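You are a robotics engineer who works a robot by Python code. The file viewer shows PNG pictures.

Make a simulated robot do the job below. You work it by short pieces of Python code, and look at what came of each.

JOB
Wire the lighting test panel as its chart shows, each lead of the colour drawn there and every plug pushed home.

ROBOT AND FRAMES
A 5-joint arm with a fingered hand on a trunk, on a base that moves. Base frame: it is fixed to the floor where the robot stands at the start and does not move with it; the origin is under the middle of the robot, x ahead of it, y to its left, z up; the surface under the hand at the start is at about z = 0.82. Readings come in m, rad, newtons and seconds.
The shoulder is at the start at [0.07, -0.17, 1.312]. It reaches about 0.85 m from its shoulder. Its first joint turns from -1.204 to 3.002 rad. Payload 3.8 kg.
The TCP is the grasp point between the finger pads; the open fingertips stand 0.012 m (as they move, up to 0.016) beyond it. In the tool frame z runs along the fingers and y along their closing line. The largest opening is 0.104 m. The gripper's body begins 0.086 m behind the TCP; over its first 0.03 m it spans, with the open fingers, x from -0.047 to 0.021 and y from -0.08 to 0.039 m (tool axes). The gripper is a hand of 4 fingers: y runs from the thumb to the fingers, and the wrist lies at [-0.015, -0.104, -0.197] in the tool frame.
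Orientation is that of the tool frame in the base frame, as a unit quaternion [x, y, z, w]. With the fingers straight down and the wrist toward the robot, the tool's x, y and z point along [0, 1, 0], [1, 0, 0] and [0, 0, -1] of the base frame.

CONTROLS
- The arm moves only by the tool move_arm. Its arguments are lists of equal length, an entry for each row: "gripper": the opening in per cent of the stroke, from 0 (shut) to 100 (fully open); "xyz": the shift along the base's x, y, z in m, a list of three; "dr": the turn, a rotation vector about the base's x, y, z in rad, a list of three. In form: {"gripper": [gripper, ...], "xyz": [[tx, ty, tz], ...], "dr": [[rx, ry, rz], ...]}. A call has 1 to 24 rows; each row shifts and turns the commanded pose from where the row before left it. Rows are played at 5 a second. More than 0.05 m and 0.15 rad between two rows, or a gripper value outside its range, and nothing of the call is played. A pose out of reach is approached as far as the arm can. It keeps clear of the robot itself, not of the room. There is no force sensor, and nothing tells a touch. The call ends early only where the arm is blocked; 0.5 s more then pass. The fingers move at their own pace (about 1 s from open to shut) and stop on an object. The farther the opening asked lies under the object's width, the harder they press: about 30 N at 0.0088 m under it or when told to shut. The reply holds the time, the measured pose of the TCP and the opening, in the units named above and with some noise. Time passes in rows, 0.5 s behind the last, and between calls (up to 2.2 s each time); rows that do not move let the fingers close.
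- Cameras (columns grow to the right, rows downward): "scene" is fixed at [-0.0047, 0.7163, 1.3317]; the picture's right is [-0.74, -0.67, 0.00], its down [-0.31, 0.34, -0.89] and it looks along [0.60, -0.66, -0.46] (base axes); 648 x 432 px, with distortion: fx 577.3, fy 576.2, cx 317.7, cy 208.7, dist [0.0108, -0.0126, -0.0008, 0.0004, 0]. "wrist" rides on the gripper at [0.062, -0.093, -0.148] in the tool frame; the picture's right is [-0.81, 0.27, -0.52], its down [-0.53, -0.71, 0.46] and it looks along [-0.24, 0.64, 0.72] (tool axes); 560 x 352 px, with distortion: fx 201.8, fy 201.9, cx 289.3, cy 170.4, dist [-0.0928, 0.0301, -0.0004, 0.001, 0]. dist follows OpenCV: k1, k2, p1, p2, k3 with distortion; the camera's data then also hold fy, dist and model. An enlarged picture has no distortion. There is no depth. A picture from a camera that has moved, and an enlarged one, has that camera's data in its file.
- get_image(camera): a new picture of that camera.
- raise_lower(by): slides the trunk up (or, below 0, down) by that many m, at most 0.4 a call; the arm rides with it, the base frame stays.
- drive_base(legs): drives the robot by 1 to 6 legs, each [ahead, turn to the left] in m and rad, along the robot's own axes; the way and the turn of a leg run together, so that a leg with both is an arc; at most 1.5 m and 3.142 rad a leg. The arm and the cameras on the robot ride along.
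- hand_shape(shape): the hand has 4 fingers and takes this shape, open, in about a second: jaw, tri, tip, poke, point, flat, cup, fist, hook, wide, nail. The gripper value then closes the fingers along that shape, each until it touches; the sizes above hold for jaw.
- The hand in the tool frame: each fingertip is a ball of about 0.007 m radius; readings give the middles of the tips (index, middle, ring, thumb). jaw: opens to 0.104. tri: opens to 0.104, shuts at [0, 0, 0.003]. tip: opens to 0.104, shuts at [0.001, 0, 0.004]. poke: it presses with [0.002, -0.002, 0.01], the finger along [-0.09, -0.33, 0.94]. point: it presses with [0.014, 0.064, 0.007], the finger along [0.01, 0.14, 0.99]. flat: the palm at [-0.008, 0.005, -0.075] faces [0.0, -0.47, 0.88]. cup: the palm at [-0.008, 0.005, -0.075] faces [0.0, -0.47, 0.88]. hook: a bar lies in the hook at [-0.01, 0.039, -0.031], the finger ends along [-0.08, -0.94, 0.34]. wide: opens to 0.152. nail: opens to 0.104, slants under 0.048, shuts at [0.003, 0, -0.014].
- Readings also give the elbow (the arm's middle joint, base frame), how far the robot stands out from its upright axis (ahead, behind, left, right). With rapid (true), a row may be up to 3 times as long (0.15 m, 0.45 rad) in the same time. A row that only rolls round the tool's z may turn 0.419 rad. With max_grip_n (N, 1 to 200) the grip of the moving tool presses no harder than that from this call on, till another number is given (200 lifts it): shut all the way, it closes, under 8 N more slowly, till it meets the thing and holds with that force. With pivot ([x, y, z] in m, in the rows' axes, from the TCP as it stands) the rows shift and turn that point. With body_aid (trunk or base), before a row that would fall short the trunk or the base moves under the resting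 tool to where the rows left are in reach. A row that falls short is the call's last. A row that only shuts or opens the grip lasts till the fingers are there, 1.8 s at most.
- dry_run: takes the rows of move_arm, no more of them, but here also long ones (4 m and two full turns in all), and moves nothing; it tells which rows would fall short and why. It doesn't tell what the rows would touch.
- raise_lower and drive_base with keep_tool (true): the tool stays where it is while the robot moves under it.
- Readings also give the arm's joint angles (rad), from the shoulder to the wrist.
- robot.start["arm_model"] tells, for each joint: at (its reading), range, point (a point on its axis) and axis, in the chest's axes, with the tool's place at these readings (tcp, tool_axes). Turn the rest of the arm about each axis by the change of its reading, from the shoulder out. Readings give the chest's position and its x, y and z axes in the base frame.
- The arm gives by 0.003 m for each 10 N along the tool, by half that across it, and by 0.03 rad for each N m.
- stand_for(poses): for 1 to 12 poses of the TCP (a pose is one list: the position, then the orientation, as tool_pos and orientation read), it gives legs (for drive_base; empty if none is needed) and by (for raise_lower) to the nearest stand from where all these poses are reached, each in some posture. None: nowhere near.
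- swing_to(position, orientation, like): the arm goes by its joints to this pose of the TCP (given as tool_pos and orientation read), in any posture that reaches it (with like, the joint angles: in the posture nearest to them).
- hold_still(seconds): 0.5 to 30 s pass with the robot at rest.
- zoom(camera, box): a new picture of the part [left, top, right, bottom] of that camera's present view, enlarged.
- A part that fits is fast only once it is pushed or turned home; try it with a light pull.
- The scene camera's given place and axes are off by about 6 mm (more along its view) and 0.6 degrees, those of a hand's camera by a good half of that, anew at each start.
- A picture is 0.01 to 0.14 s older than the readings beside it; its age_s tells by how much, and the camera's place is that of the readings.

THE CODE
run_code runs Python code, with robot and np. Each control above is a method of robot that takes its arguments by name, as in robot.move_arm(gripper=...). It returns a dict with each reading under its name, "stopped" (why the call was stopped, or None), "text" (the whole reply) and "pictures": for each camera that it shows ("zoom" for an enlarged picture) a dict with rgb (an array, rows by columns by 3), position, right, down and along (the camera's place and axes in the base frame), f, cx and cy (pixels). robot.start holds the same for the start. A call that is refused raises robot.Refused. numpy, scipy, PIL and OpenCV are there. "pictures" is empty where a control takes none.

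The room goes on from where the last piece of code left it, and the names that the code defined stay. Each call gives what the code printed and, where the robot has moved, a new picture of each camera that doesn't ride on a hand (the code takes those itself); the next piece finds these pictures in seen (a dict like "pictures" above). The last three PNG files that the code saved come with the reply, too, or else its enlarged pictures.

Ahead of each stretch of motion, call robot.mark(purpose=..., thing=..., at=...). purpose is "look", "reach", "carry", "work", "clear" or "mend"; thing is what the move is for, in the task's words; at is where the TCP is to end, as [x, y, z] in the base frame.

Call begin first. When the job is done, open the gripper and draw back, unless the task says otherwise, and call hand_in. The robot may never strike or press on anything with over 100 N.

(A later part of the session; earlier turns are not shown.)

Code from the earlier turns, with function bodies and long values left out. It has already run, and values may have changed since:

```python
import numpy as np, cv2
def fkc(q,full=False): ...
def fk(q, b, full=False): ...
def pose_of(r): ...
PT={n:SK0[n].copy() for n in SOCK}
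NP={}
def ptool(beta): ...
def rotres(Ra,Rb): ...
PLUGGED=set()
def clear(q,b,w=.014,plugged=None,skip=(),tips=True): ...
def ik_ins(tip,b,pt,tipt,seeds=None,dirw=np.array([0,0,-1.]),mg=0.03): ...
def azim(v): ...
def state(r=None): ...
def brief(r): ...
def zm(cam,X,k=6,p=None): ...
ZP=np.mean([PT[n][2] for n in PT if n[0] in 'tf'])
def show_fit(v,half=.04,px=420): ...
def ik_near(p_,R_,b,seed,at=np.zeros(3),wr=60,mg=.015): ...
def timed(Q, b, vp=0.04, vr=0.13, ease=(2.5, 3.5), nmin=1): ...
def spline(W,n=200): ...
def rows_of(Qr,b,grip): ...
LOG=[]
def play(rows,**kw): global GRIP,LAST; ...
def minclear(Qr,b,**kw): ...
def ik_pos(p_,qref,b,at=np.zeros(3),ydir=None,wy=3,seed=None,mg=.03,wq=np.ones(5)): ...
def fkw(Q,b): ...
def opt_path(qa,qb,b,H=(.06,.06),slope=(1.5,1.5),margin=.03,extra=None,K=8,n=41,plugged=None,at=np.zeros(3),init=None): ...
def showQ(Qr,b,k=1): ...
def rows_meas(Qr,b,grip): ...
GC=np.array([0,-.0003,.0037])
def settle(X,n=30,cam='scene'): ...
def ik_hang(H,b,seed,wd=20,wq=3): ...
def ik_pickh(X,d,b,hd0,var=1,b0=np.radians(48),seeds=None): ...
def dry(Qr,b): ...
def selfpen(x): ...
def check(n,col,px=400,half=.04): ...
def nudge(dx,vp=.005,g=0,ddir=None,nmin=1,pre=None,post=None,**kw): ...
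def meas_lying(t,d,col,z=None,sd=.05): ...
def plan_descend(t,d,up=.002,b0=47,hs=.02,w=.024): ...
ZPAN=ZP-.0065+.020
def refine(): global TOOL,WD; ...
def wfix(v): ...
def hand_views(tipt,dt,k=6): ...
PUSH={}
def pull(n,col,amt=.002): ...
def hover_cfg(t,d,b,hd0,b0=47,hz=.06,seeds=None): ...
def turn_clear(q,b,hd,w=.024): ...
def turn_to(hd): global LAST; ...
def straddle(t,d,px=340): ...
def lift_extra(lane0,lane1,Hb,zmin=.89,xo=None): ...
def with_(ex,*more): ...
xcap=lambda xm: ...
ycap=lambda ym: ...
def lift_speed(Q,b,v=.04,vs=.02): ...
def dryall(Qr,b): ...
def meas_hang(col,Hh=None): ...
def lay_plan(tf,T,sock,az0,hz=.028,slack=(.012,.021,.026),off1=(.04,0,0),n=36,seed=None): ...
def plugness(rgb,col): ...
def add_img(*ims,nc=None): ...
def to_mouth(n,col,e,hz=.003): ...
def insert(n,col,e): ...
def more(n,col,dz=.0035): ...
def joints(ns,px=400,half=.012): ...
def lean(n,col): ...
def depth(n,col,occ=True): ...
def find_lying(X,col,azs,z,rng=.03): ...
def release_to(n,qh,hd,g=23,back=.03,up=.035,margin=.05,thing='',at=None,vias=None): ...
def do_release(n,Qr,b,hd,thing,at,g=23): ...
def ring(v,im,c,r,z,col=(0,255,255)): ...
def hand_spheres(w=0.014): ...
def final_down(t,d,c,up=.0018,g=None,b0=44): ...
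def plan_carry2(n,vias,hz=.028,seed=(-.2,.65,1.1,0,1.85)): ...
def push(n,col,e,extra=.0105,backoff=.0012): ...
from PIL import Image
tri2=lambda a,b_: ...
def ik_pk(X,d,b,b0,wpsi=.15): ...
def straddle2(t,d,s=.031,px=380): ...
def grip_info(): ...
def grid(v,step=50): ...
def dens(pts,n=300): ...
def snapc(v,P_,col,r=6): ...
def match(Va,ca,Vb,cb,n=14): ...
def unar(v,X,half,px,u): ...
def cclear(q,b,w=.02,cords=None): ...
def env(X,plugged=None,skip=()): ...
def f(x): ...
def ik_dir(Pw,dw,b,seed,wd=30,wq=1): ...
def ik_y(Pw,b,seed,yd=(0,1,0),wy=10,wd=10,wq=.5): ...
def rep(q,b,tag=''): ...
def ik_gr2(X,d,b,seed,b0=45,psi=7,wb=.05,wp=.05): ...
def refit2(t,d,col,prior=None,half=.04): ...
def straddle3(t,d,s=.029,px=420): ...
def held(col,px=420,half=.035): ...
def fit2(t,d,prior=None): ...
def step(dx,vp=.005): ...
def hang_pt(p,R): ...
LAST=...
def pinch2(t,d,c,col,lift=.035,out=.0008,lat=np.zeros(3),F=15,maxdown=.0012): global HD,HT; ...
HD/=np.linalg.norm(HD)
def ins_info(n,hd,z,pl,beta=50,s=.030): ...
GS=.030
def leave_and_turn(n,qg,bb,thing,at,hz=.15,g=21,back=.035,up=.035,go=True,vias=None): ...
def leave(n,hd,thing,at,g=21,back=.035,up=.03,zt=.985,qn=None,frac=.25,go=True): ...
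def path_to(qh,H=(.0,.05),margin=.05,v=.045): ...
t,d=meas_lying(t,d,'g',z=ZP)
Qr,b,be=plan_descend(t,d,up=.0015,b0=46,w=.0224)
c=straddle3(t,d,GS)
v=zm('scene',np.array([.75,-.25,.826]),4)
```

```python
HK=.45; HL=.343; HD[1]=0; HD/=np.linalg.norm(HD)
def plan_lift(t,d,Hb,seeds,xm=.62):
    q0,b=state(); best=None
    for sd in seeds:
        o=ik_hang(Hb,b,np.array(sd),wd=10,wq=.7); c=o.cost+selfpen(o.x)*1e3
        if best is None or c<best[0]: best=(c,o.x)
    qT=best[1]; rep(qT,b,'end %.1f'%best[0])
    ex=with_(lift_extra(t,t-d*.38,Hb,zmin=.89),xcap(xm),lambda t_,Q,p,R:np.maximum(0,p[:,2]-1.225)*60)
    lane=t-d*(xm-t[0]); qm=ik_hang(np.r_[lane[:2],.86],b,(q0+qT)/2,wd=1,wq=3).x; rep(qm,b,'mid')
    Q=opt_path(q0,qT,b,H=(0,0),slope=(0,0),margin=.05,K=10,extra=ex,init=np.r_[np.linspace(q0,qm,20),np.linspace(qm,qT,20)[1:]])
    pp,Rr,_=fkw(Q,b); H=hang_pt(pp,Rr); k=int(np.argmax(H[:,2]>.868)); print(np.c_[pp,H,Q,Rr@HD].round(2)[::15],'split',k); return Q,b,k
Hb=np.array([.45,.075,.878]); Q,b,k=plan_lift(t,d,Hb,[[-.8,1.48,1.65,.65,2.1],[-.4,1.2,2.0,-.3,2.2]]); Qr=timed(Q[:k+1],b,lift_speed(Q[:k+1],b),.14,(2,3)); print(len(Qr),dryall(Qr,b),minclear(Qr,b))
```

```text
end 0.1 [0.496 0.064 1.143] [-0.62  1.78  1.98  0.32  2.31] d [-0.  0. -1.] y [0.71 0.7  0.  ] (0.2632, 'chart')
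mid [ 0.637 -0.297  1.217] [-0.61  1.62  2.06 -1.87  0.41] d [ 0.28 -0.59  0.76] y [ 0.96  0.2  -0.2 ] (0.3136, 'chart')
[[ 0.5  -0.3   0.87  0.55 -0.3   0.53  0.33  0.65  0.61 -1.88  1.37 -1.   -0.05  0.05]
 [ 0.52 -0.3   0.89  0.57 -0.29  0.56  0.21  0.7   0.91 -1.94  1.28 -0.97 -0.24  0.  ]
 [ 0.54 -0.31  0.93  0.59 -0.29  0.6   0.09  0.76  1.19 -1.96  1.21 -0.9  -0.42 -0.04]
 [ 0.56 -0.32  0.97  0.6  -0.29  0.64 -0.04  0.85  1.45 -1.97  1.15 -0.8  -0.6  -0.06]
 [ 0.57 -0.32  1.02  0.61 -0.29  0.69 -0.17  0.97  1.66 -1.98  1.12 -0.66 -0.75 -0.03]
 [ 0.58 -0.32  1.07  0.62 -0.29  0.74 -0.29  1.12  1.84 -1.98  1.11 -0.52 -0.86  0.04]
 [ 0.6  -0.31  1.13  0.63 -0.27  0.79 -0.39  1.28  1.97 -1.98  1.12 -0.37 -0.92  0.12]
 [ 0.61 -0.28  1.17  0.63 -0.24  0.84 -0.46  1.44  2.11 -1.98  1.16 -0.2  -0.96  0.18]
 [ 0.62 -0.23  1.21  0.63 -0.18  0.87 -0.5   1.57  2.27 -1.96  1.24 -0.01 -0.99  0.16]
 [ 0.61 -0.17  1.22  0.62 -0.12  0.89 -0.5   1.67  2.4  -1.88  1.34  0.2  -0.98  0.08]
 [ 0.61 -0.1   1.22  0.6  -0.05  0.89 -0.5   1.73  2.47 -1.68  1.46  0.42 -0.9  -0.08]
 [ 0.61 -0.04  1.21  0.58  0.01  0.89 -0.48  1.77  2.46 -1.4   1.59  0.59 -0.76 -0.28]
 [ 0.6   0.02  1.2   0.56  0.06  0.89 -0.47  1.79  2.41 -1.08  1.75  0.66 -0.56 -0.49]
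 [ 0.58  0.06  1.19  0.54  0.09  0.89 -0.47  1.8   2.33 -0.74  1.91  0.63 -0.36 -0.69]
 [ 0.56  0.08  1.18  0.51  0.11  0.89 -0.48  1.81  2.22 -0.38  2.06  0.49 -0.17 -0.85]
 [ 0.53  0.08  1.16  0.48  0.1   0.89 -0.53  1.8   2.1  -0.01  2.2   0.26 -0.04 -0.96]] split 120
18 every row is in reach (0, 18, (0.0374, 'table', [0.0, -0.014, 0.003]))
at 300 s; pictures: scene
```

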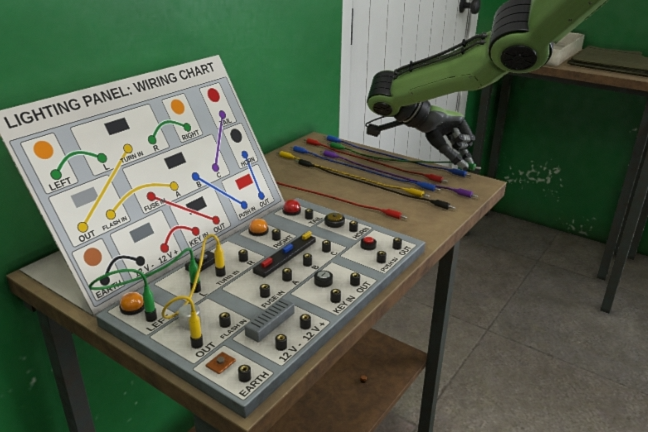

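```python
def plan_lift(t,d,Hb,seeds,xm=.62,more=()):
    q0,b=state(); best=None
    for sd in seeds:
        o=ik_hang(Hb,b,np.array(sd),wd=10,wq=.7); c=o.cost+selfpen(o.x)*1e3
        if best is None or c<best[0]: best=(c,o.x)
    qT=best[1]; rep(qT,b,'end %.1f'%best[0]); ln=np.array([d[1],-d[0]]); ln/=np.linalg.norm(ln)
    def lane2(t_,Q,p,R):
        H=hang_pt(p,R); return ((H[:,:2]-t[:2])@ln)/(1+np.exp(np.clip((H[:,2]-.85)/.008,-30,30)))*70
    ex=with_(lift_extra(t,t-d*.38,Hb,zmin=.89),xcap(xm),lambda t_,Q,p,R:np.maximum(0,p[:,2]-1.225)*60,lane2,*more)
    lane=t-d*(xm-t[0]); qm=ik_hang(np.r_[lane[:2],.86],b,(q0+qT)/2,wd=1,wq=3).x
    Q=opt_path(q0,qT,b,H=(0,0),slope=(0,0),margin=.05,K=11,extra=ex,init=np.r_[np.linspace(q0,qm,20),np.linspace(qm,qT,20)[1:]])
    pp,Rr,_=fkw(Q,b); H=hang_pt(pp,Rr); print(np.c_[pp,H,Q,Rr@HD].round(2)[::20])
    v_=lift_speed(Q,b,.04,.02)*np.interp(np.linspace(0,1,len(Q)),[0,.5,.85,1],[1,.9,.7,.4]); Qr=timed(Q,b,v_,.14,(2,4)); tx=dryall(Qr,b); mc=minclear(Qr,b); print(len(Qr),tx,mc)
    return Qr,b,'every row' in tx and mc[2][0]>.015
Qr,b,ok=plan_lift(t,d,Hb,[[-.8,1.48,1.65,.65,2.1],[-.4,1.2,2.0,-.3,2.2]])
def play2(Qr,b,k=None,g=0,**kw):
    # long paths go in two calls that meet at a slow place
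    rows=rows_of(Qr,b,g); return play(rows,**kw)
```

```text
end 0.1 [0.496 0.064 1.143] [-0.62  1.78  1.98  0.32  2.31] d [-0.  0. -1.] y [0.71 0.7  0.  ] (0.2632, 'chart')
[[ 0.5  -0.3   0.87  0.55 -0.3   0.53  0.33  0.65  0.61 -1.88  1.37 -1.   -0.05  0.05]
 [ 0.53 -0.3   0.9   0.58 -0.29  0.57  0.19  0.7   0.96 -1.95  1.25 -0.96 -0.27  0.  ]
 [ 0.55 -0.31  0.94  0.6  -0.29  0.61  0.05  0.79  1.29 -1.97  1.17 -0.87 -0.5  -0.04]
 [ 0.57 -0.32  1.    0.61 -0.28  0.67 -0.1   0.91  1.57 -1.98  1.1  -0.72 -0.69 -0.04]
 [ 0.58 -0.32  1.06  0.61 -0.28  0.73 -0.25  1.07  1.79 -1.98  1.07 -0.54 -0.84  0.03]
 [ 0.6  -0.32  1.13  0.63 -0.28  0.79 -0.38  1.28  1.94 -1.98  1.08 -0.37 -0.91  0.16]
 [ 0.62 -0.29  1.19  0.64 -0.25  0.85 -0.47  1.49  2.09 -1.98  1.13 -0.2  -0.95  0.24]
 [ 0.62 -0.21  1.22  0.63 -0.16  0.88 -0.5   1.62  2.32 -1.94  1.26  0.06 -0.99  0.15]
 [ 0.61 -0.11  1.22  0.6  -0.06  0.89 -0.48  1.7   2.46 -1.71  1.44  0.39 -0.92 -0.08]
 [ 0.61 -0.01  1.21  0.57  0.03  0.89 -0.46  1.76  2.45 -1.27  1.66  0.62 -0.68 -0.39]
 [ 0.58  0.06  1.19  0.54  0.09  0.89 -0.46  1.78  2.33 -0.76  1.91  0.63 -0.36 -0.69]
 [ 0.55  0.09  1.17  0.5   0.11  0.89 -0.5   1.79  2.16 -0.2   2.13  0.39 -0.09 -0.92]]
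36 would fall short: row 16, 17, 18, 19, 20, 21, 22, 23, 24 (row 16: the arm can't take that pose from this posture; short by 0.016 m and 0.14 rad; another posture of the arm reaches the last pose; with body_aid the robot looks for a place from which the rows are in reach) (0, 36, (0.0374, 'table', [0.0, -0.014, 0.003]))
at 300 s; pictures: scene
```

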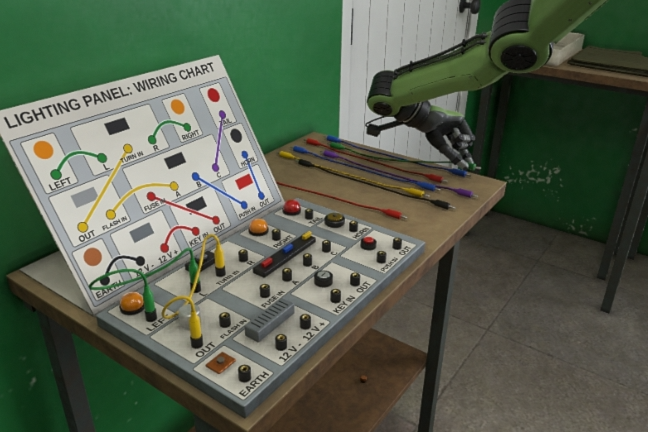

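```python
q3cap=lambda t_,Q,p,R:np.maximum(0,Q[:,2]-2.28)*40
Qr,b,ok=plan_lift(t,d,Hb,[[-.8,1.48,1.65,.65,2.1],[-.4,1.2,2.0,-.3,2.2]],more=(q3cap,))
Image.fromarray(seen['scene']['rgb'][:20,:20]).save('m.png')
```

```text
end 0.1 [0.496 0.064 1.143] [-0.62  1.78  1.98  0.32  2.31] d [-0.  0. -1.] y [0.71 0.7  0.  ] (0.2632, 'chart')
[[ 0.5  -0.3   0.87  0.55 -0.3   0.53  0.33  0.65  0.61 -1.88  1.37 -1.   -0.05  0.05]
 [ 0.53 -0.3   0.9   0.58 -0.29  0.57  0.19  0.7   0.96 -1.95  1.26 -0.96 -0.27  0.  ]
 [ 0.55 -0.31  0.94  0.59 -0.29  0.61  0.05  0.78  1.27 -1.97  1.18 -0.88 -0.48 -0.04]
 [ 0.56 -0.32  0.99  0.6  -0.29  0.66 -0.09  0.89  1.54 -1.98  1.12 -0.74 -0.67 -0.04]
 [ 0.58 -0.32  1.05  0.61 -0.28  0.72 -0.24  1.05  1.78 -1.98  1.09 -0.56 -0.83  0.02]
 [ 0.6  -0.32  1.11  0.62 -0.28  0.78 -0.37  1.24  1.93 -1.98  1.08 -0.4  -0.91  0.14]
 [ 0.62 -0.3   1.18  0.64 -0.26  0.84 -0.45  1.44  2.04 -1.98  1.09 -0.25 -0.94  0.25]
 [ 0.63 -0.24  1.21  0.64 -0.2   0.87 -0.49  1.58  2.21 -1.93  1.18 -0.03 -0.98  0.21]
 [ 0.65 -0.15  1.21  0.65 -0.1   0.88 -0.47  1.65  2.3  -1.64  1.35  0.31 -0.95 -0.02]
 [ 0.66 -0.04  1.2   0.63  0.01  0.89 -0.43  1.7   2.27 -1.13  1.59  0.61 -0.71 -0.37]
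 [ 0.63  0.04  1.19  0.58  0.08  0.89 -0.43  1.75  2.2  -0.64  1.86  0.64 -0.37 -0.67]
 [ 0.57  0.08  1.17  0.52  0.1   0.89 -0.49  1.77  2.09 -0.14  2.11  0.41 -0.09 -0.91]]
37 would fall short: row 24 (row 24: the arm can't take that pose from this posture; short by 0.015 m and 0.087 rad; no clear posture reaches the last pose from here; it does with the tool turned by [-0.192, -0.105, -0.14] rad about the base axes; with body_aid the robot looks for a place from which the rows are in reach) (0, 37, (0.0374, 'table', [0.0, -0.014, 0.003]))
at 300 s; pictures: scene, m.png
```

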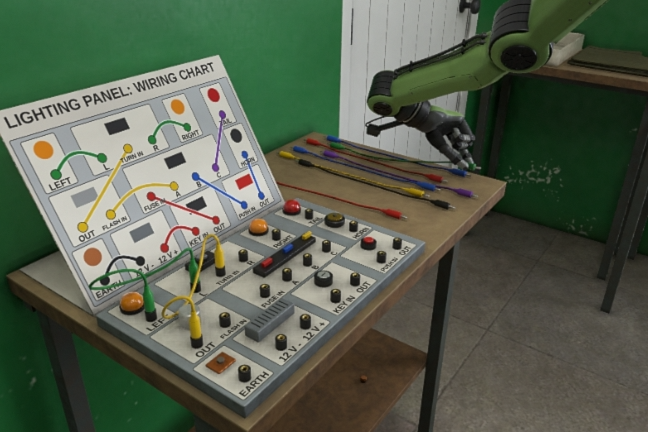

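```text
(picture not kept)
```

```python
def probe(Qr,b,i):
    idx=np.unique(np.r_[np.linspace(0,max(i-8,0),min(16,max(i-7,1))).round().astype(int),np.arange(max(i-8,0),i+1)]); return dry(Qr[idx],b).split('\n')[0][:150]
for i in range(21,34): print(i,Qr[i].round(2),probe(Qr,b,i))
am=robot.start['arm_model']; print(am)
Image.fromarray(seen['scene']['rgb'][:20,:20]).save('m.png')
```

```text
21 [-0.45  1.68  2.29 -1.37  1.48] every row is in reach
22 [-0.44  1.69  2.28 -1.24  1.54] every row is in reach
23 [-0.43  1.7   2.26 -1.1   1.61] every row is in reach
24 [-0.43  1.72  2.25 -0.96  1.69] would fall short: row 23 (row 23: the arm can't take that pose from this posture; short by 0.015 m and 0.087 rad; no clear posture reaches the last po
25 [-0.43  1.73  2.23 -0.81  1.76] would fall short: row 23 (row 23: the arm can't take that pose from this posture; short by 0.014 m and 0.087 rad; no clear posture reaches the last po
26 [-0.43  1.74  2.2  -0.67  1.84] would fall short: row 21, 23 (row 21: the arm can't take that pose from this posture; short by 0.007 m and 0.052 rad; no clear posture reaches the las
27 [-0.44  1.76  2.18 -0.52  1.92] would fall short: row 21, 22, 23 (row 21: the arm can't take that pose from this posture; short by 0.014 m and 0.087 rad; no clear posture reaches the
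28 [-0.45  1.76  2.15 -0.38  2.  ] would fall short: row 20, 21, 22, 23 (row 20: the arm can't take that pose from this posture; short by 0.024 m and 0.14 rad; another posture of the ar
29 [-0.47  1.77  2.11 -0.23  2.07] would fall short: row 19, 20, 21, 22, 23 (row 19: the arm can't take that pose from this posture; short by 0.014 m and 0.087 rad; another posture of t
30 [-0.5   1.78  2.08 -0.09  2.14] would fall short: row 18, 19, 20, 21, 22, 23 (row 18: the arm can't take that pose from this posture; short by 0.014 m and 0.087 rad; another posture 
31 [-0.53  1.78  2.05  0.04  2.19] would fall short: row 19, 20, 21, 22, 23 (row 19: the arm can't take that pose from this posture; short by 0.021 m and 0.14 rad; another posture of th
32 [-0.56  1.78  2.02  0.15  2.24] would fall short: row 15, 17, 18, 19, 20, 21, 22, 23 (row 15: the arm can't take that pose from this posture; short by 0.044 m and 0.227 rad; another 
33 [-0.59  1.78  2.    0.23  2.28] would fall short: row 15, 19, 20, 21, 22, 23 (row 15: the arm can't take that pose from this posture; short by 0.051 m and 0.279 rad; another posture 
{'at': [0.31538, -0.00855, 0.0, 2.30157, 0.0, -1.971, -0.00227], 'range': [[-1.15192, 2.96706], [-0.40143, 2.56563], [0.0, 0.0], [0.03491, 2.51327], [0.0, 0.0], [-2.00713, 2.00713], [-3.00197, 3.00197]], 'point': [[0.0699, -0.1003, 0.0001], [0.0699, -0.1694, 0.0001], [0.1015, -0.1686, -0.0967], [0.2034, -0.1666, -0.3135], [0.2745, -0.1669, -0.2498], [0.3711, -0.168, -0.083], [0.4042, -0.1675, -0.1269]], 'axis': [[0.0, -1.0, 0.0001], [-0.9507, 0.0, -0.3102], [0.0, 0.0, 0.0], [0.0026, -1.0, -0.008], [0.0, 0.0, 0.0], [0.0026, -1.0, -0.008], [0.6019, 0.008, -0.7986]], 'slides': [False, False, False, False, False, False, False], 'tcp': [0.4755, -0.1512, -0.2801], 'tool_axes': [[-0.0045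, 1.0, 0.0066], [1.0, 0.0045, 0.0001], [0.0001, 0.0066, -1.0]]}
at 300 s; pictures: scene, m.png
```

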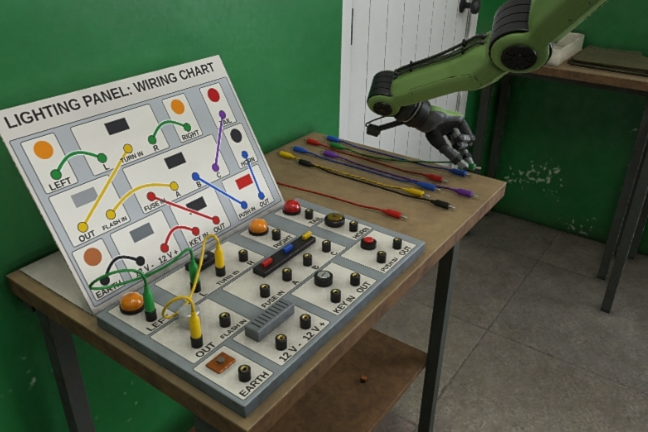

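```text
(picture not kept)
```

```python
def segd(X,a,b_): 
    u=b_-a; s=np.clip(((X-a)*u).sum(-1)/(u*u).sum(-1),0,1); return np.linalg.norm(X-a-u*s[...,None],axis=-1)
def info(q):
    p,R,pts=fkc(q,True); cam=p+R@[.066,-.103,-.16]
    return 'cam-upper %.3f cam-fore %.3f'%(segd(cam,pts[1],pts[2]),segd(cam,pts[2],pts[3])),'cam',cam.round(2),'wrist',pts[3].round(2),'elbow',pts[2].round(2)
for i in range(21,32): print(i,*info(Qr[i]))
print('done before')
for r in LOG:
    q=state(r)[0]
    if q[2]>1.9 or q[1]>1.5: print(q.round(2),*info(q))
print(fkc(np.zeros(5),True)[2])
```

```text
21 cam-upper 0.323 cam-fore 0.089 cam [ 0.37 -0.3  -0.16] wrist [ 0.31 -0.34 -0.1 ] elbow [ 0.11 -0.51  0.02]
22 cam-upper 0.320 cam-fore 0.089 cam [ 0.37 -0.29 -0.15] wrist [ 0.32 -0.35 -0.09] elbow [ 0.11 -0.51  0.02]
23 cam-upper 0.316 cam-fore 0.089 cam [ 0.37 -0.29 -0.14] wrist [ 0.32 -0.35 -0.09] elbow [ 0.12 -0.51  0.03]
24 cam-upper 0.311 cam-fore 0.089 cam [ 0.36 -0.28 -0.13] wrist [ 0.33 -0.35 -0.09] elbow [ 0.12 -0.51  0.03]
25 cam-upper 0.305 cam-fore 0.089 cam [ 0.36 -0.28 -0.12] wrist [ 0.33 -0.36 -0.09] elbow [ 0.12 -0.5   0.04]
26 cam-upper 0.299 cam-fore 0.089 cam [ 0.36 -0.28 -0.11] wrist [ 0.33 -0.36 -0.08] elbow [ 0.12 -0.5   0.04]
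27 cam-upper 0.292 cam-fore 0.089 cam [ 0.36 -0.28 -0.1 ] wrist [ 0.34 -0.37 -0.09] elbow [ 0.12 -0.5   0.04]
28 cam-upper 0.286 cam-fore 0.089 cam [ 0.35 -0.29 -0.1 ] wrist [ 0.34 -0.38 -0.09] elbow [ 0.13 -0.5   0.05]
29 cam-upper 0.280 cam-fore 0.089 cam [ 0.35 -0.29 -0.09] wrist [ 0.35 -0.38 -0.09] elbow [ 0.13 -0.5   0.05]
30 cam-upper 0.275 cam-fore 0.089 cam [ 0.35 -0.3  -0.09] wrist [ 0.35 -0.39 -0.1 ] elbow [ 0.13 -0.5   0.05]
31 cam-upper 0.270 cam-fore 0.089 cam [ 0.34 -0.31 -0.09] wrist [ 0.35 -0.4  -0.11] elbow [ 0.13 -0.5   0.05]
done before
[-0.41  1.47  2.15 -1.97  1.16] cam-upper 0.336 cam-fore 0.089 cam [ 0.36 -0.39 -0.21] wrist [ 0.32 -0.38 -0.13] elbow [ 0.08 -0.51 -0.04]
[ 0.33  0.1   1.96 -1.13  1.2 ] cam-upper 0.353 cam-fore 0.089 cam [ 0.5  -0.14 -0.1 ] wrist [ 0.44 -0.2  -0.15] elbow [ 0.21 -0.2  -0.31]
[-0.35  0.36  2.37 -0.52  1.55] cam-upper 0.250 cam-fore 0.089 cam [ 0.28 -0.17 -0.16] wrist [ 0.25 -0.22 -0.22] elbow [-0.01 -0.29 -0.31]
[-0.48  0.26  2.25 -0.28  1.45] cam-upper 0.259 cam-fore 0.089 cam [ 0.26 -0.17 -0.22] wrist [ 0.23 -0.22 -0.28] elbow [-0.05 -0.26 -0.3 ]
[-0.41  0.02  2.08 -0.18  1.2 ] cam-upper 0.288 cam-fore 0.089 cam [ 0.28 -0.12 -0.26] wrist [ 0.25 -0.17 -0.32] elbow [-0.04 -0.18 -0.32]
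[-0.48  0.69  1.92 -1.98  1.76] cam-upper 0.360 cam-fore 0.089 cam [ 0.3  -0.36 -0.39] wrist [ 0.24 -0.34 -0.33] elbow [-0.03 -0.38 -0.25]
[-0.4   1.31  2.26 -1.96  1.17] cam-upper 0.326 cam-fore 0.089 cam [ 0.34 -0.34 -0.22] wrist [ 0.3  -0.35 -0.15] elbow [ 0.06 -0.5  -0.09]
[-0.78  1.71  1.67  0.7   2.05] cam-upper 0.254 cam-fore 0.081 cam [ 0.31 -0.43 -0.16] wrist [ 0.33 -0.51 -0.19] elbow [ 0.12 -0.51  0.01]
[-0.23  1.06  2.33 -1.83  2.68] cam-upper 0.310 cam-fore 0.089 cam [ 0.37 -0.35 -0.1 ] wrist [ 0.3  -0.31 -0.14] elbow [ 0.06 -0.47 -0.17]
[-0.92  2.12  1.31  1.64  1.72] cam-upper 0.199 cam-fore 0.018 cam [ 0.36 -0.51 -0.05] wrist [ 0.43 -0.55 -0.1 ] elbow [ 0.23 -0.46  0.08]
[-0.79  1.22  2.1  -1.22  1.66] cam-upper 0.349 cam-fore 0.089 cam [ 0.27 -0.33 -0.31] wrist [ 0.22 -0.38 -0.26] elbow [ 0.01 -0.49 -0.1 ]
[[ 0.0699 -0.1003  0.0001]
 [ 0.0699 -0.1694  0.0001]
 [ 0.0995 -0.1695 -0.3395]
 [ 0.0699 -0.1695 -0.623 ]
 [ 0.0699 -0.1695 -0.6779]]
at 300 s; pictures: none, as the robot has not moved
```

```python
def pose_ok(q,b):
    p,R=pose_of(LAST); p1,R1=fk(np.array(q,float),b); tx=robot.dry_run(gripper=[0.],xyz=[(p1-p).tolist()],dr=[rotres(R1,R).tolist()])['text']
    return 'ok' if 'every row' in tx else 'ok*' if 'another posture of the arm reaches' in tx else 'NO'
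for q1_ in (-.3,-.43,-.6,-.75):
    print(q1_,[pose_ok([q1_,q2_,2.23,-.81,1.76],b) for q2_ in (1.4,1.55,1.65,1.75,1.85,2.)])
print('q3',[pose_ok([-.43,1.73,q3_,-.81,1.76],b) for q3_ in (1.6,1.9,2.1,2.23,2.4)])
print('q4',[pose_ok([-.43,1.73,2.23,q4_,1.76],b) for q4_ in (-1.6,-1.2,-.8,-.4,0)])
Image.fromarray(seen['scene']['rgb'][:20,:20]).save('m.png')
```

```text
-0.3 ['ok*', 'ok*', 'NO', 'NO', 'NO', 'NO']
-0.43 ['ok*', 'ok*', 'NO', 'NO', 'NO', 'NO']
-0.6 ['ok*', 'ok*', 'ok*', 'NO', 'NO', 'ok*']
-0.75 ['ok*', 'ok*', 'NO', 'NO', 'NO', 'ok*']
q3 ['ok*', 'NO', 'NO', 'NO', 'NO']
q4 ['ok*', 'ok*', 'NO', 'ok*', 'ok*']
at 300 s; pictures: scene, m.png
```

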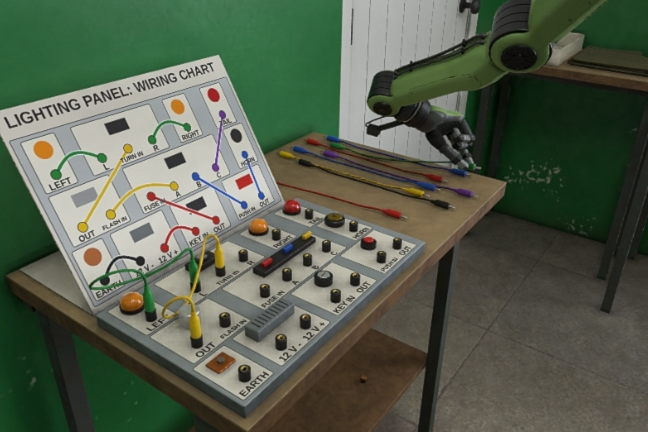

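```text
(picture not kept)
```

```python
LAST=robot.raise_lower(by=float(1.465-state()[1][3])); brief(LAST); grip_info()
q2cap=lambda t_,Q,p,R:np.maximum(0,Q[:,1]-1.55)*np.exp(-((Q[:,3]+.75)/.6)**2)*40
Qr,b,ok=plan_lift(t,d,Hb,[[-.8,1.48,1.65,.65,2.1],[-.4,1.2,2.0,-.3,2.2]],more=(lambda t_,Q,p,R:np.maximum(0,Q[:,2]-2.36)*40,q2cap))
Image.fromarray(seen['scene']['rgb'][:20,:20]).save('m.png')
```

```text
t 301.5 stop None p [ 0.4992 -0.2993  0.9307] w 0.0026 q [ 0.326  0.653  0.623 -1.887  1.37 ] b [0.0001 0.0006 0.6591 1.4611] model err [ 1.3 -0.9  0.2] [-0.9  0.5 -0.6]
t 301.5 w 0.0026 [ 0.9 11.1  5.1] [  0.1 -10.4   2.8] gap 21.6 dOUT 2.2
end 0.1 [0.491 0.051 1.143] [-0.69  1.51  2.1  -0.06  2.22] d [ 0.  0. -1.] y [0.9  0.44 0.  ] (0.2765, 'button')
[[ 0.5  -0.3   0.93  0.55 -0.3   0.6   0.33  0.65  0.62 -1.89  1.37 -1.   -0.06  0.05]
 [ 0.53 -0.3   0.97  0.58 -0.29  0.64  0.17  0.72  1.03 -1.95  1.29 -0.96 -0.29 -0.04]
 [ 0.56 -0.31  1.02  0.61 -0.28  0.7  -0.01  0.83  1.4  -1.97  1.24 -0.84 -0.53 -0.12]
 [ 0.58 -0.32  1.09  0.62 -0.28  0.76 -0.18  0.99  1.69 -1.98  1.24 -0.67 -0.73 -0.11]
 [ 0.59 -0.32  1.15  0.62 -0.28  0.82 -0.35  1.18  1.89 -1.98  1.26 -0.51 -0.86 -0.03]
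 [ 0.6  -0.3   1.19  0.62 -0.25  0.86 -0.47  1.34  2.06 -1.97  1.33 -0.33 -0.94  0.02]
 [ 0.6  -0.24  1.21  0.62 -0.19  0.88 -0.52  1.44  2.22 -1.92  1.43 -0.12 -0.99 -0.06]
 [ 0.61 -0.17  1.21  0.61 -0.12  0.89 -0.53  1.5   2.32 -1.73  1.56  0.11 -0.96 -0.25]
 [ 0.61 -0.1   1.2   0.6  -0.04  0.89 -0.53  1.52  2.36 -1.46  1.71  0.3  -0.82 -0.49]
 [ 0.6  -0.03  1.19  0.57  0.02  0.9  -0.53  1.54  2.35 -1.15  1.87  0.39 -0.6  -0.7 ]
 [ 0.57  0.03  1.18  0.53  0.07  0.9  -0.55  1.54  2.3  -0.8   2.01  0.36 -0.35 -0.86]
 [ 0.53  0.05  1.17  0.49  0.09  0.89 -0.6   1.53  2.21 -0.42  2.13  0.22 -0.13 -0.97]]
31 every row is in reach (0, 31, (0.1004, 'table', [0.0, -0.014, 0.003]))
at 302 s; pictures: scene, m.png
```

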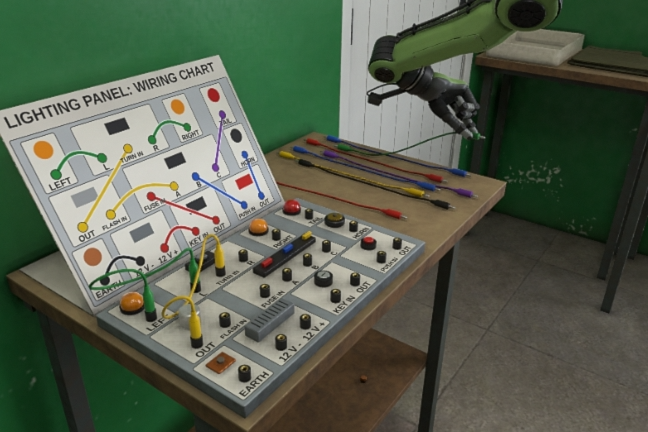

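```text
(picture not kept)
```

```python
def play_split(Qr,b,k,g=0,between=None,**kw):
    if len(Qr)<=25 and between is None: return play(rows_of(Qr,b,g),**kw)
    Qa=np.r_[Qr[:k],[Qr[k-1]+(Qr[k]-Qr[k-1])*.7,Qr[k]]]; Qb=np.r_[[Qr[k],Qr[k]+(Qr[k+1]-Qr[k])*.3],Qr[k+1:]]
    play(rows_of(Qa,b,g),**kw); ft=np.array(LAST['fingertips'])
    if LAST['stopped'] or (g==0 and np.linalg.norm(ft[0]-ft[3])<.017): print('HALTED'); return LAST
    if between is not None and between() is False: return LAST
    return play(rows_of(Qb,b,g))
pp,Rr,_=fkw(Qr,b); k=int(np.argmax(hang_pt(pp,Rr)[:,2]>.872)); print(k,len(Qr))
robot.mark(purpose='carry',thing='second green lead, hanging, to above the free patch of the panel',at=[float(x) for x in pp[-1]])
play_split(Qr,b,k); grip_info(); Hh=hang_pt(*pose_of(LAST)); print(settle(Hh+[0,0,.03],40)); V=held('g',300); a_=np.array(Image.open('m.png')); tf,df=meas_hang('g')
im=np.array(Image.open('m.png')); Image.fromarray(im[:,:700]).save('m.png'); add_img(a_)
```

```text
13 31
t 305.0 stop None p [ 0.602  -0.2601  1.2104] w 0.0025 q [-0.51   1.412  2.173 -1.937  1.393] b [-0.0009 -0.0003  0.6591  1.4652] model err [1.3 0.2 0.5] [-0.2  0.1  0.2]
t 309.3 stop None p [0.4907 0.0488 1.1453] w 0.0013 q [-0.691  1.52   2.1   -0.061  2.231] b [-0.0001  0.0009  0.6591  1.4639] model err [ 0.5 -1.6 -0.6] [ 0.6 -0.5  1. ]
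t 309.3 w 0.0013 [ 0.9 11.1  5.1] [  1.9 -10.9   3.3] gap 22.1 dOUT 0.7
18
refine ['HORN', 'POUT', 'C', 'PIN', 'B', 'KOUT', 'A'] cost 1.1 tool-reading mm [-0.1  0.1  0.1]
held [-0.0212 -0.001   0.0239] [-0.7849 -0.0603  0.6167] beta 51.8 out 1.6 s 29.9 y 0.7 [(81, 0.07, [-0.5, -0.1]), (67, 0.13, [0.0, -0.0])]
   out_GC 2.8
in wrist True [293.8661 287.9147]
hang 8.8 [0.4587 0.0835 0.8787] [ 0.0274  0.0005 -0.9996] vs model [6. 2. 2.] [(120, 0.12, [0.0, 0.0]), (117, 0.12, [0.0, -0.0])]
at 314 s; pictures: scene, m.png
```

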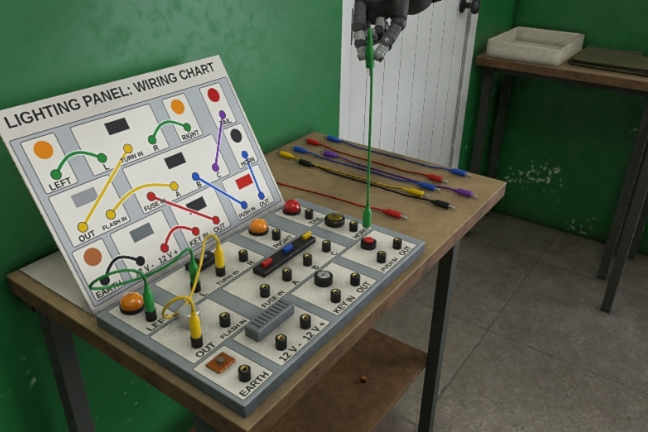

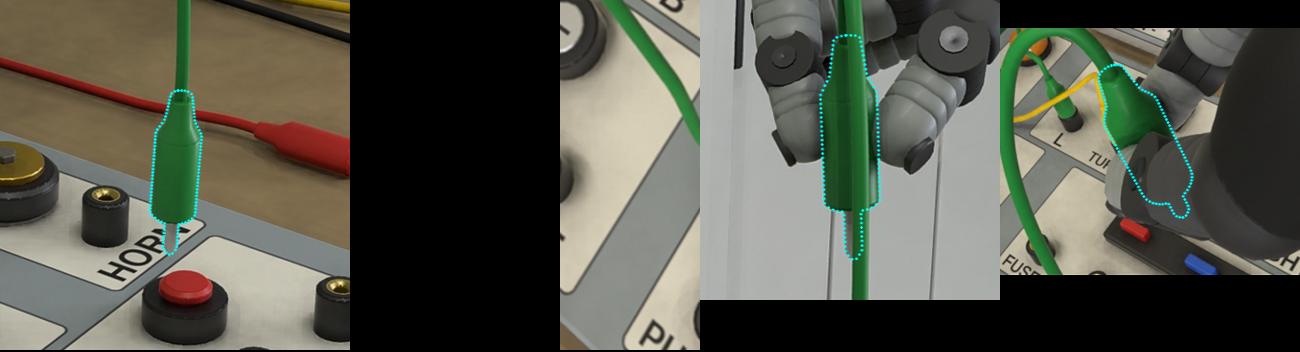

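```python
HD[1]=-.02; HD/=np.linalg.norm(HD)
TT=np.array([.450,.082,ZPAN]); Qr,b=lay_plan(tf,TT,'R',55,slack=(.016,.034,.052),seed=[0,.1,1.2,-.3,1.25]); tx=dryall(Qr,b); print(tx,selfpen(Qr).max())
if 'every row' in tx:
    robot.mark(purpose='carry',thing='green lead: loose plug laid on the free patch, held plug to R',at=[float(x) for x in fk(Qr[-1],b)[0]])
    play_split(Qr,b,5); grip_info(); e=check('R','g',330)
    (t2,d2),im=find_lying(np.array([.468,.118]),'g',range(205,290,10),.8475); add_img(zm('scene',np.array([.53,.18,.87]),3)['rgb'],im[::2,::2])
```

```text
end r 0.183 az 55 tool az 78 [ 0.1207  0.0924  1.1572 -0.2119  1.2175]
[[ 0.49  0.05  1.15 -0.69  1.52  2.1  -0.06  2.23  0.02 -0.09 -1.  ]
 [ 0.49  0.05  1.13 -0.68  1.36  2.09 -0.09  2.2  -0.02 -0.01 -1.  ]
 [ 0.49  0.05  1.12 -0.66  1.15  2.09 -0.13  2.16 -0.06  0.09 -0.99]
 [ 0.48  0.05  1.1  -0.64  0.97  2.08 -0.16  2.12 -0.09  0.18 -0.98]
 [ 0.5   0.08  1.09 -0.5   0.66  2.11 -0.4   1.81  0.04  0.13 -0.99]
 [ 0.52  0.11  1.08 -0.34  0.43  2.07 -0.59  1.58  0.06  0.07 -1.  ]
 [ 0.54  0.14  1.05 -0.19  0.27  1.95 -0.67  1.42  0.02  0.02 -1.  ]
 [ 0.56  0.18  1.02 -0.07  0.18  1.75 -0.61  1.32  0.    0.   -1.  ]
 [ 0.58  0.21  0.98  0.03  0.13  1.49 -0.45  1.26  0.    0.   -1.  ]
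 [ 0.59  0.22  0.93  0.1   0.1   1.25 -0.28  1.23 -0.    0.   -1.  ]
 [ 0.59  0.22  0.91  0.12  0.09  1.16 -0.21  1.22 -0.   -0.   -1.  ]]
path error 0.00048592606769955475 21 (20, 21, (0.0426, 'TURN', [0.0, -0.014, 0.003]))
every row is in reach 0.0
t 318.6 stop None p [0.5873 0.2176 0.9123] w 0.0035 q [ 0.124  0.093  1.143 -0.197  1.216] b [ 0.0006 -0.0008  0.6591  1.4651] model err [-0.7  1.4 -1.3] [ 2.4  2.  -0.6]
t 318.6 w 0.0035 [ 1.3 10.3  4.9] [  0.1 -11.2   2.7] gap 21.6 dOUT 2.4
refine ['A', 'FUSE'] cost 0.6 tool-reading mm [ 0.2 -0.8  0.4]
held [-0.0222  0.0002  0.0228] [-0.7983 -0.0035  0.6023] beta 53.0 out 1.4 s 29.8 y 0.8 [(93, 0.12, [-0.6, -0.0]), (64, 0.16, [0.1, -0.1])]
tip-R [ 2.3 -2.8 26.3] dir [ 0.015 -0.02  -1.   ] tips [0.0013, 0.0103, 0.0049] [0.0001, -0.0112, 0.0027]
found 9.0 [0.4612 0.0877 0.8447] az -112.5 el -11.4 [(126, 0.16, [0.0, 0.0])]
at 319 s; pictures: scene, m.png
```

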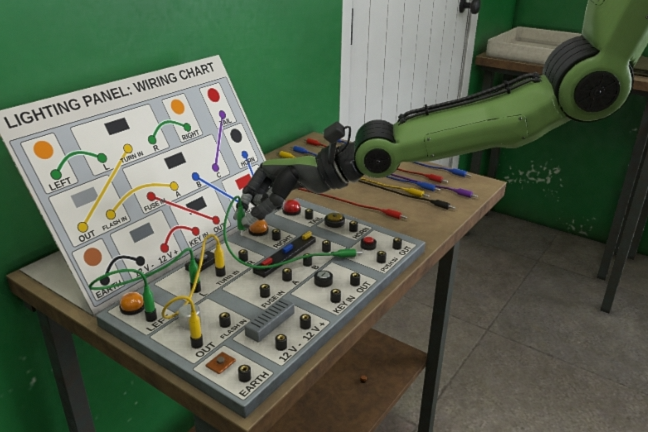

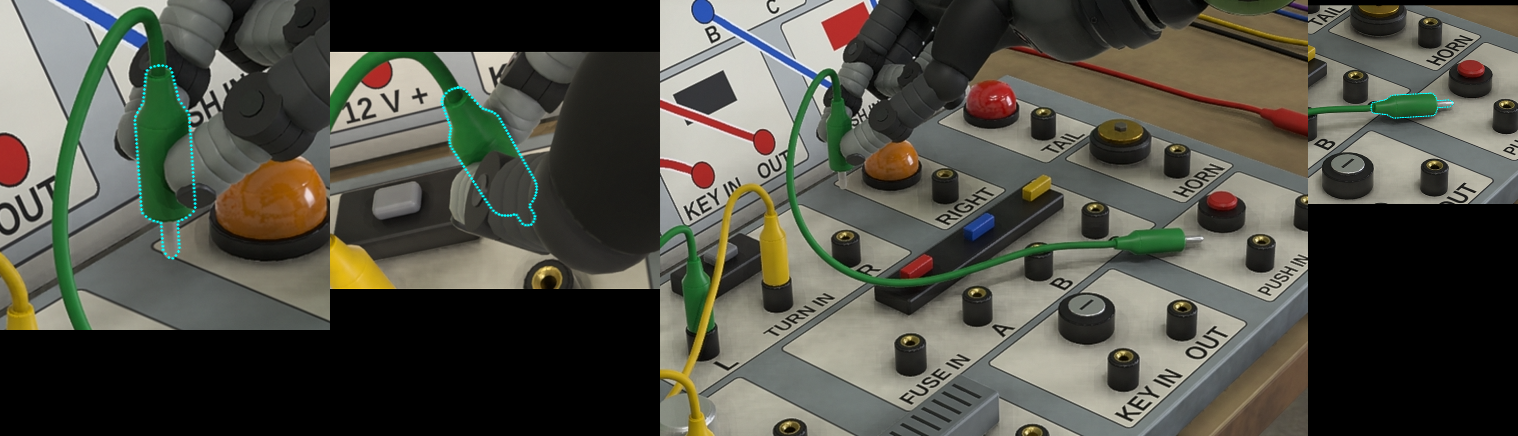

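```python
r=insert('R','g',e); print(r); add_img(joints(['R'],380))
```

```text
t 319.7 stop None p [0.5855 0.2203 0.8903] w 0.0035 q [ 0.166  0.08   0.993 -0.089  1.229] b [ 0.0007 -0.0006  0.6591  1.4651] model err [-0.2 -0.   0.5] [-0.6 -1.  -0.2]
refine ['A', 'FUSE', 'FLASH'] cost 0.5 tool-reading mm [-0.   0.  -0.9]
held [-0.0221  0.0001  0.0229] [-0.7954 -0.0084  0.606 ] beta 52.7 out 1.4 s 29.7 y 0.8 [(93, 0.12, [-0.5, 0.1]), (62, 0.16, [0.1, -0.1])]
tip-R [-0.2  1.5  3.1] dir [-0.001  0.003 -1.   ] tips [0.0013, 0.0103, 0.0049] [0.0001, -0.0112, 0.0027]
t 321.6 stop None p [0.5857 0.2188 0.8704] w 0.0026 q [0.222 0.079 0.817 0.044 1.225] b [-0.0025 -0.0011  0.659   1.4646] model err [0.7 0.6 2. ] [ 1.2 -2.5 -0. ]
R depth mm 12.8 lean [-0.031 -0.053] [(96, 0.1, [-0.0, 0.0])]
hand moved 19.5 of 27.0 [0.0034, 0.0097, 0.0055] [0.0026, -0.0104, 0.0029]
0.01279936705627105
at 322 s; pictures: scene, m.png
```

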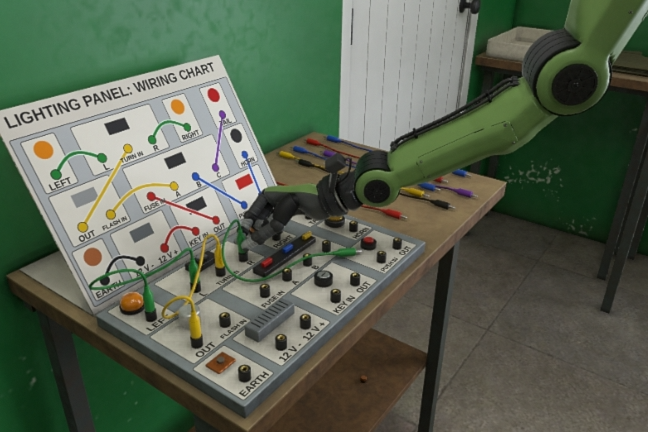

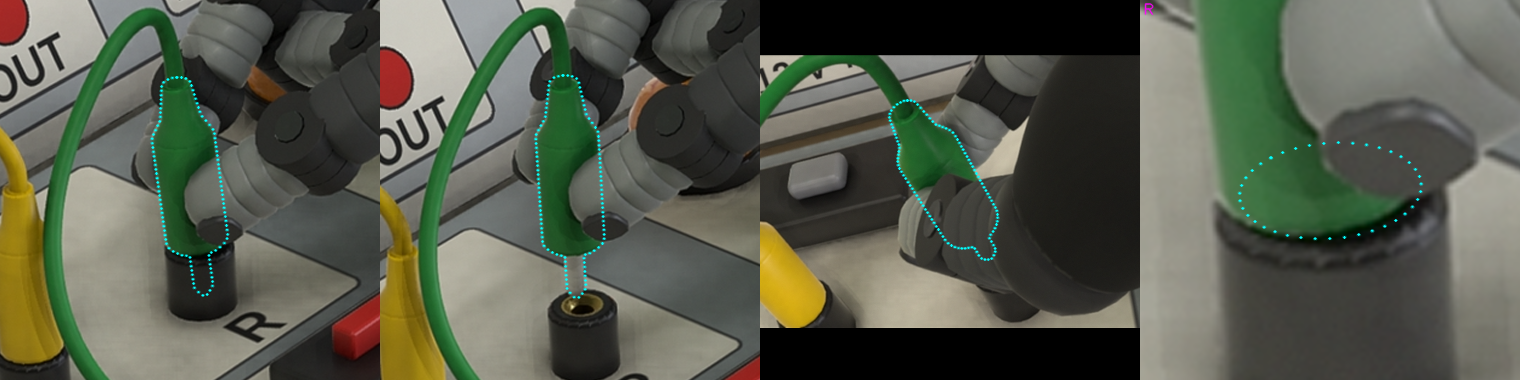

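```python
dd=lean('R','g')
def straighten(n,col,dd,dz=.002):
    z0=LAST['tool_pos'][2]; nudge(np.array([dd[0]*.05,dd[1]*.05,-dz]),vp=.003); v,dp=depth(n,col); PUSH[n]+=dz-(z0-LAST['tool_pos'][2]); Image.fromarray(show_fit(v,.04,380)).save('m.png'); return dp
dp=straighten('R','g',dd); j1=joints(['R'],380)
if dp>.0131: dp=pull('R','g')
add_img(j1,joints(['R'],380))
```

```text
refine ['A', 'FUSE', 'FLASH'] cost 0.8 tool-reading mm [ 0.4 -0.3 -0.1]
R depth 13.36 dir [-0.0607 -0.0329 -0.9976] [(95, 0.09, [-0.0, -0.0]), (65, 0.12, [0.1, -0.0])]
t 322.9 stop None p [0.5853 0.2168 0.8702] w 0.0026 q [0.215 0.079 0.82  0.054 1.227] b [-0.0011 -0.0014  0.6592  1.4649] model err [0.9 0.1 1.9] [ 1.  -1.7  1.5]
R depth mm 13.17 lean [ 0.011 -0.02 ] [(98, 0.09, [0.0, -0.0])]
t 323.9 stop None p [0.584  0.216  0.8714] w 0.0022 q [ 0.19   0.08   0.887 -0.005  1.227] b [0.0006 0.0005 0.6595 1.465 ] model err [ 0.6 -1.3 -1. ] [-0.1  0.8  1.3]
R depth mm 13.29 lean [0.034 0.003] [(96, 0.12, [0.0, -0.0])]
at 324 s; pictures: scene, m.png
```

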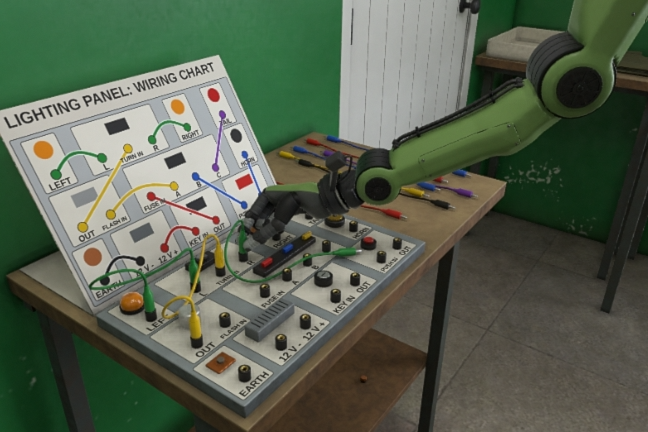

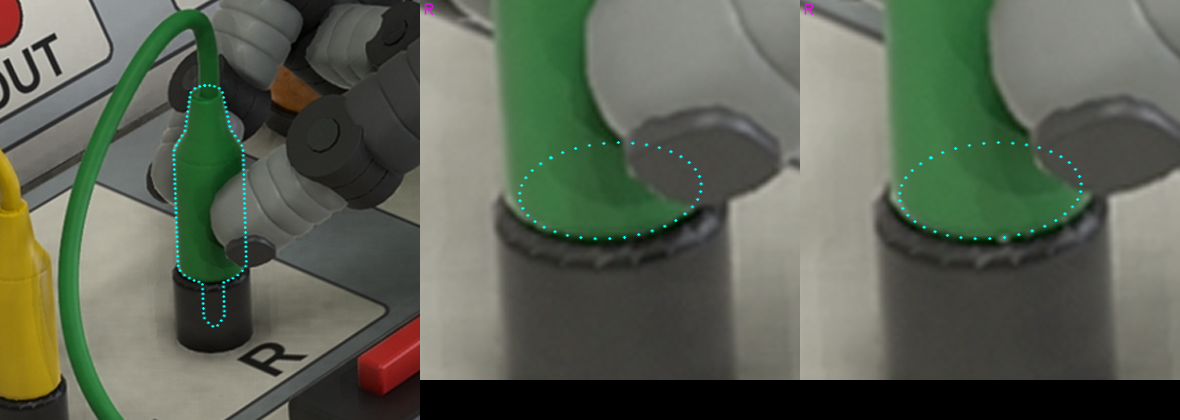

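```python
PLUGGED.add('R'); pull.__defaults__=(.0035,); (t,d),im=find_lying(np.array([.472,.113]),'g',range(225,280,10),.8475); Image.fromarray(im).save('m.png')
def options2(t,d,n,zs,b0s=(44,50),s=.029,pl=None):
    q0,b=state()
    for z in zs:
      for b0 in b0s:
        bb=b.copy(); bb[3]=z; X=t-d*s+[0,0,.001]
        o=ik_pickh(X,d,bb,1.5,b0=np.radians(b0),seeds=[np.r_[s_,h_,np.radians(b0),0] for s_ in ([.3,.6,.7,-1.8,1.5],[-.3,.6,1.4,-1.8,1.3]) for h_ in (1.0,1.6)]); bb[2]=o.x[5]
        hd_=ptool(o.x[6]); o2=ik_ins(PT[n]-[0,0,.0134],bb,hd_,GC+hd_*s,[np.array([-.4,.8,1.3,0,1.9])],mg=.05)
        print(z,b0,round(o.cost,1),o.x[:6].round(2),np.degrees(o.x[6:]).round(1),clear(o.x[:5],bb,.021,skip=['panel','table'])[:2],'|',n,round(o2.cost,1),o2.x.round(2),round(azim(fk(o2.x,bb)[1][:,2])),clear(o2.x,bb,.012,skip=[n])[:2])
options2(t,d,'RIGHT',(1.465,1.42))
```

```text
found 9.0 [0.4649 0.0846 0.8446] az -109.2 el -11.8 [(126, 0.19, [-0.0, 0.0])]
1.465 44 0.0 [-0.24  0.53  1.32 -1.75  1.58  1.5 ] [44. -0.] (-0.0003, 'C') | RIGHT 0.0 [-0.41  0.74  0.42  0.86  1.87] 120 (0.0138, 'lampR')
1.465 50 0.0 [-0.3   0.54  1.41 -1.7   1.65  1.48] [50.  0.] (0.0009, 'C') | RIGHT 0.0 [-0.27  0.7   0.22  0.99  1.91] 114 (0.0129, 'lampR')
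1.42 44 0.0 [-0.25  0.56  1.51 -1.9   1.54  1.45] [44.  0.] (-0.0003, 'C') | RIGHT 0.0 [-0.58  0.87  0.74  0.78  1.91] 127 (0.0145, 'lampR')
1.42 50 0.0 [-0.3   0.57  1.59 -1.85  1.6   1.42] [50.  0.] (0.0009, 'C') | RIGHT 0.0 [-0.5   0.83  0.66  0.85  1.96] 123 (0.0131, 'lampR')
at 324 s; pictures: m.png
```

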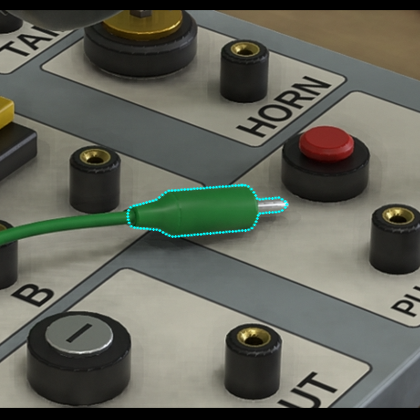

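```python
q0,b=state(); bb=b.copy(); bb[3]=1.435; GS=.029
qg,qh,bb=hover_cfg(t,d,bb,1.5,45,.06,seeds=[np.r_[-.25,.55,1.45,-1.85,1.55,1.47,.8,0]])
p0,R0_=fk(q0,b); qr=ik_pos(p0-R0_[:,2]*.035+[0,0,.012],q0,b); ps=np.array([.52,.15,.99]); qs=ik_pos(ps,qr+(qh-qr)*.3,b,mg=.1)
Qr=timed(spline([q0,qr,qs]),b,[.018,.035,.04],.14,(2,2.5)); tx=dryall(Qr,b); mc=minclear(Qr[3:],b,w=.024); showQ(Qr,b,2); print(tx,mc,selfpen(Qr).max())
Rs=fk(qs,b)[1]
for hd in np.linspace(b[2],bb[2],5):
    b2=b.copy(); b2[2]=hd; q=ik_near(ps,Rs,b2,qs if hd==b[2] else q,wr=10); print(round(hd,2),q.round(2),np.degrees(rotres(fk(q,b2)[1],Rs)).round(1),clear(q,b2,.024)[:2])
```

```text
grasp 0.0 [-0.261  0.554  1.47  -1.848  1.562  1.46 ] [45.  0.] (0.0005, 'C', [0.003, 0.026, -0.011])
hover [-0.42   0.65   1.809 -1.957  1.686] [ 4.9 -6.9  4.1]
[[ 0.583  0.217  0.872  0.19   0.08   0.887 -0.005  1.227]
 [ 0.582  0.204  0.887  0.133  0.1    0.959  0.054  1.234]
 [ 0.568  0.177  0.928 -0.015  0.145  1.192  0.093  1.269]
 [ 0.536  0.157  0.973 -0.183  0.18   1.584 -0.212  1.36 ]
 [ 0.52   0.15   0.99  -0.237  0.188  1.733 -0.369  1.398]]
every row is in reach (0, 6, (0.026, 'R', [0.001, 0.018, 0.004])) 0.0
0.66 [-0.24  0.19  1.73 -0.37  1.4 ] [0. 0. 0.] (0.1198, 'R')
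0.86 [-0.39  0.5   1.8  -0.39  1.8 ] [-0.9  6.3  6.7] (0.1172, 'R')
1.06 [-0.6   0.83  1.91 -0.61  2.29] [-9.2 16.8  6.6] (0.1154, 'R')
1.26 [-0.84  1.09  2.03 -0.96  2.79] [-19.4  21.1  -4.1] (0.1176, 'R')
1.46 [-1.    1.13  2.08 -1.3   2.99] [-29.8  13.6 -12.2] (0.1213, 'R')
at 324 s; pictures: scene
```

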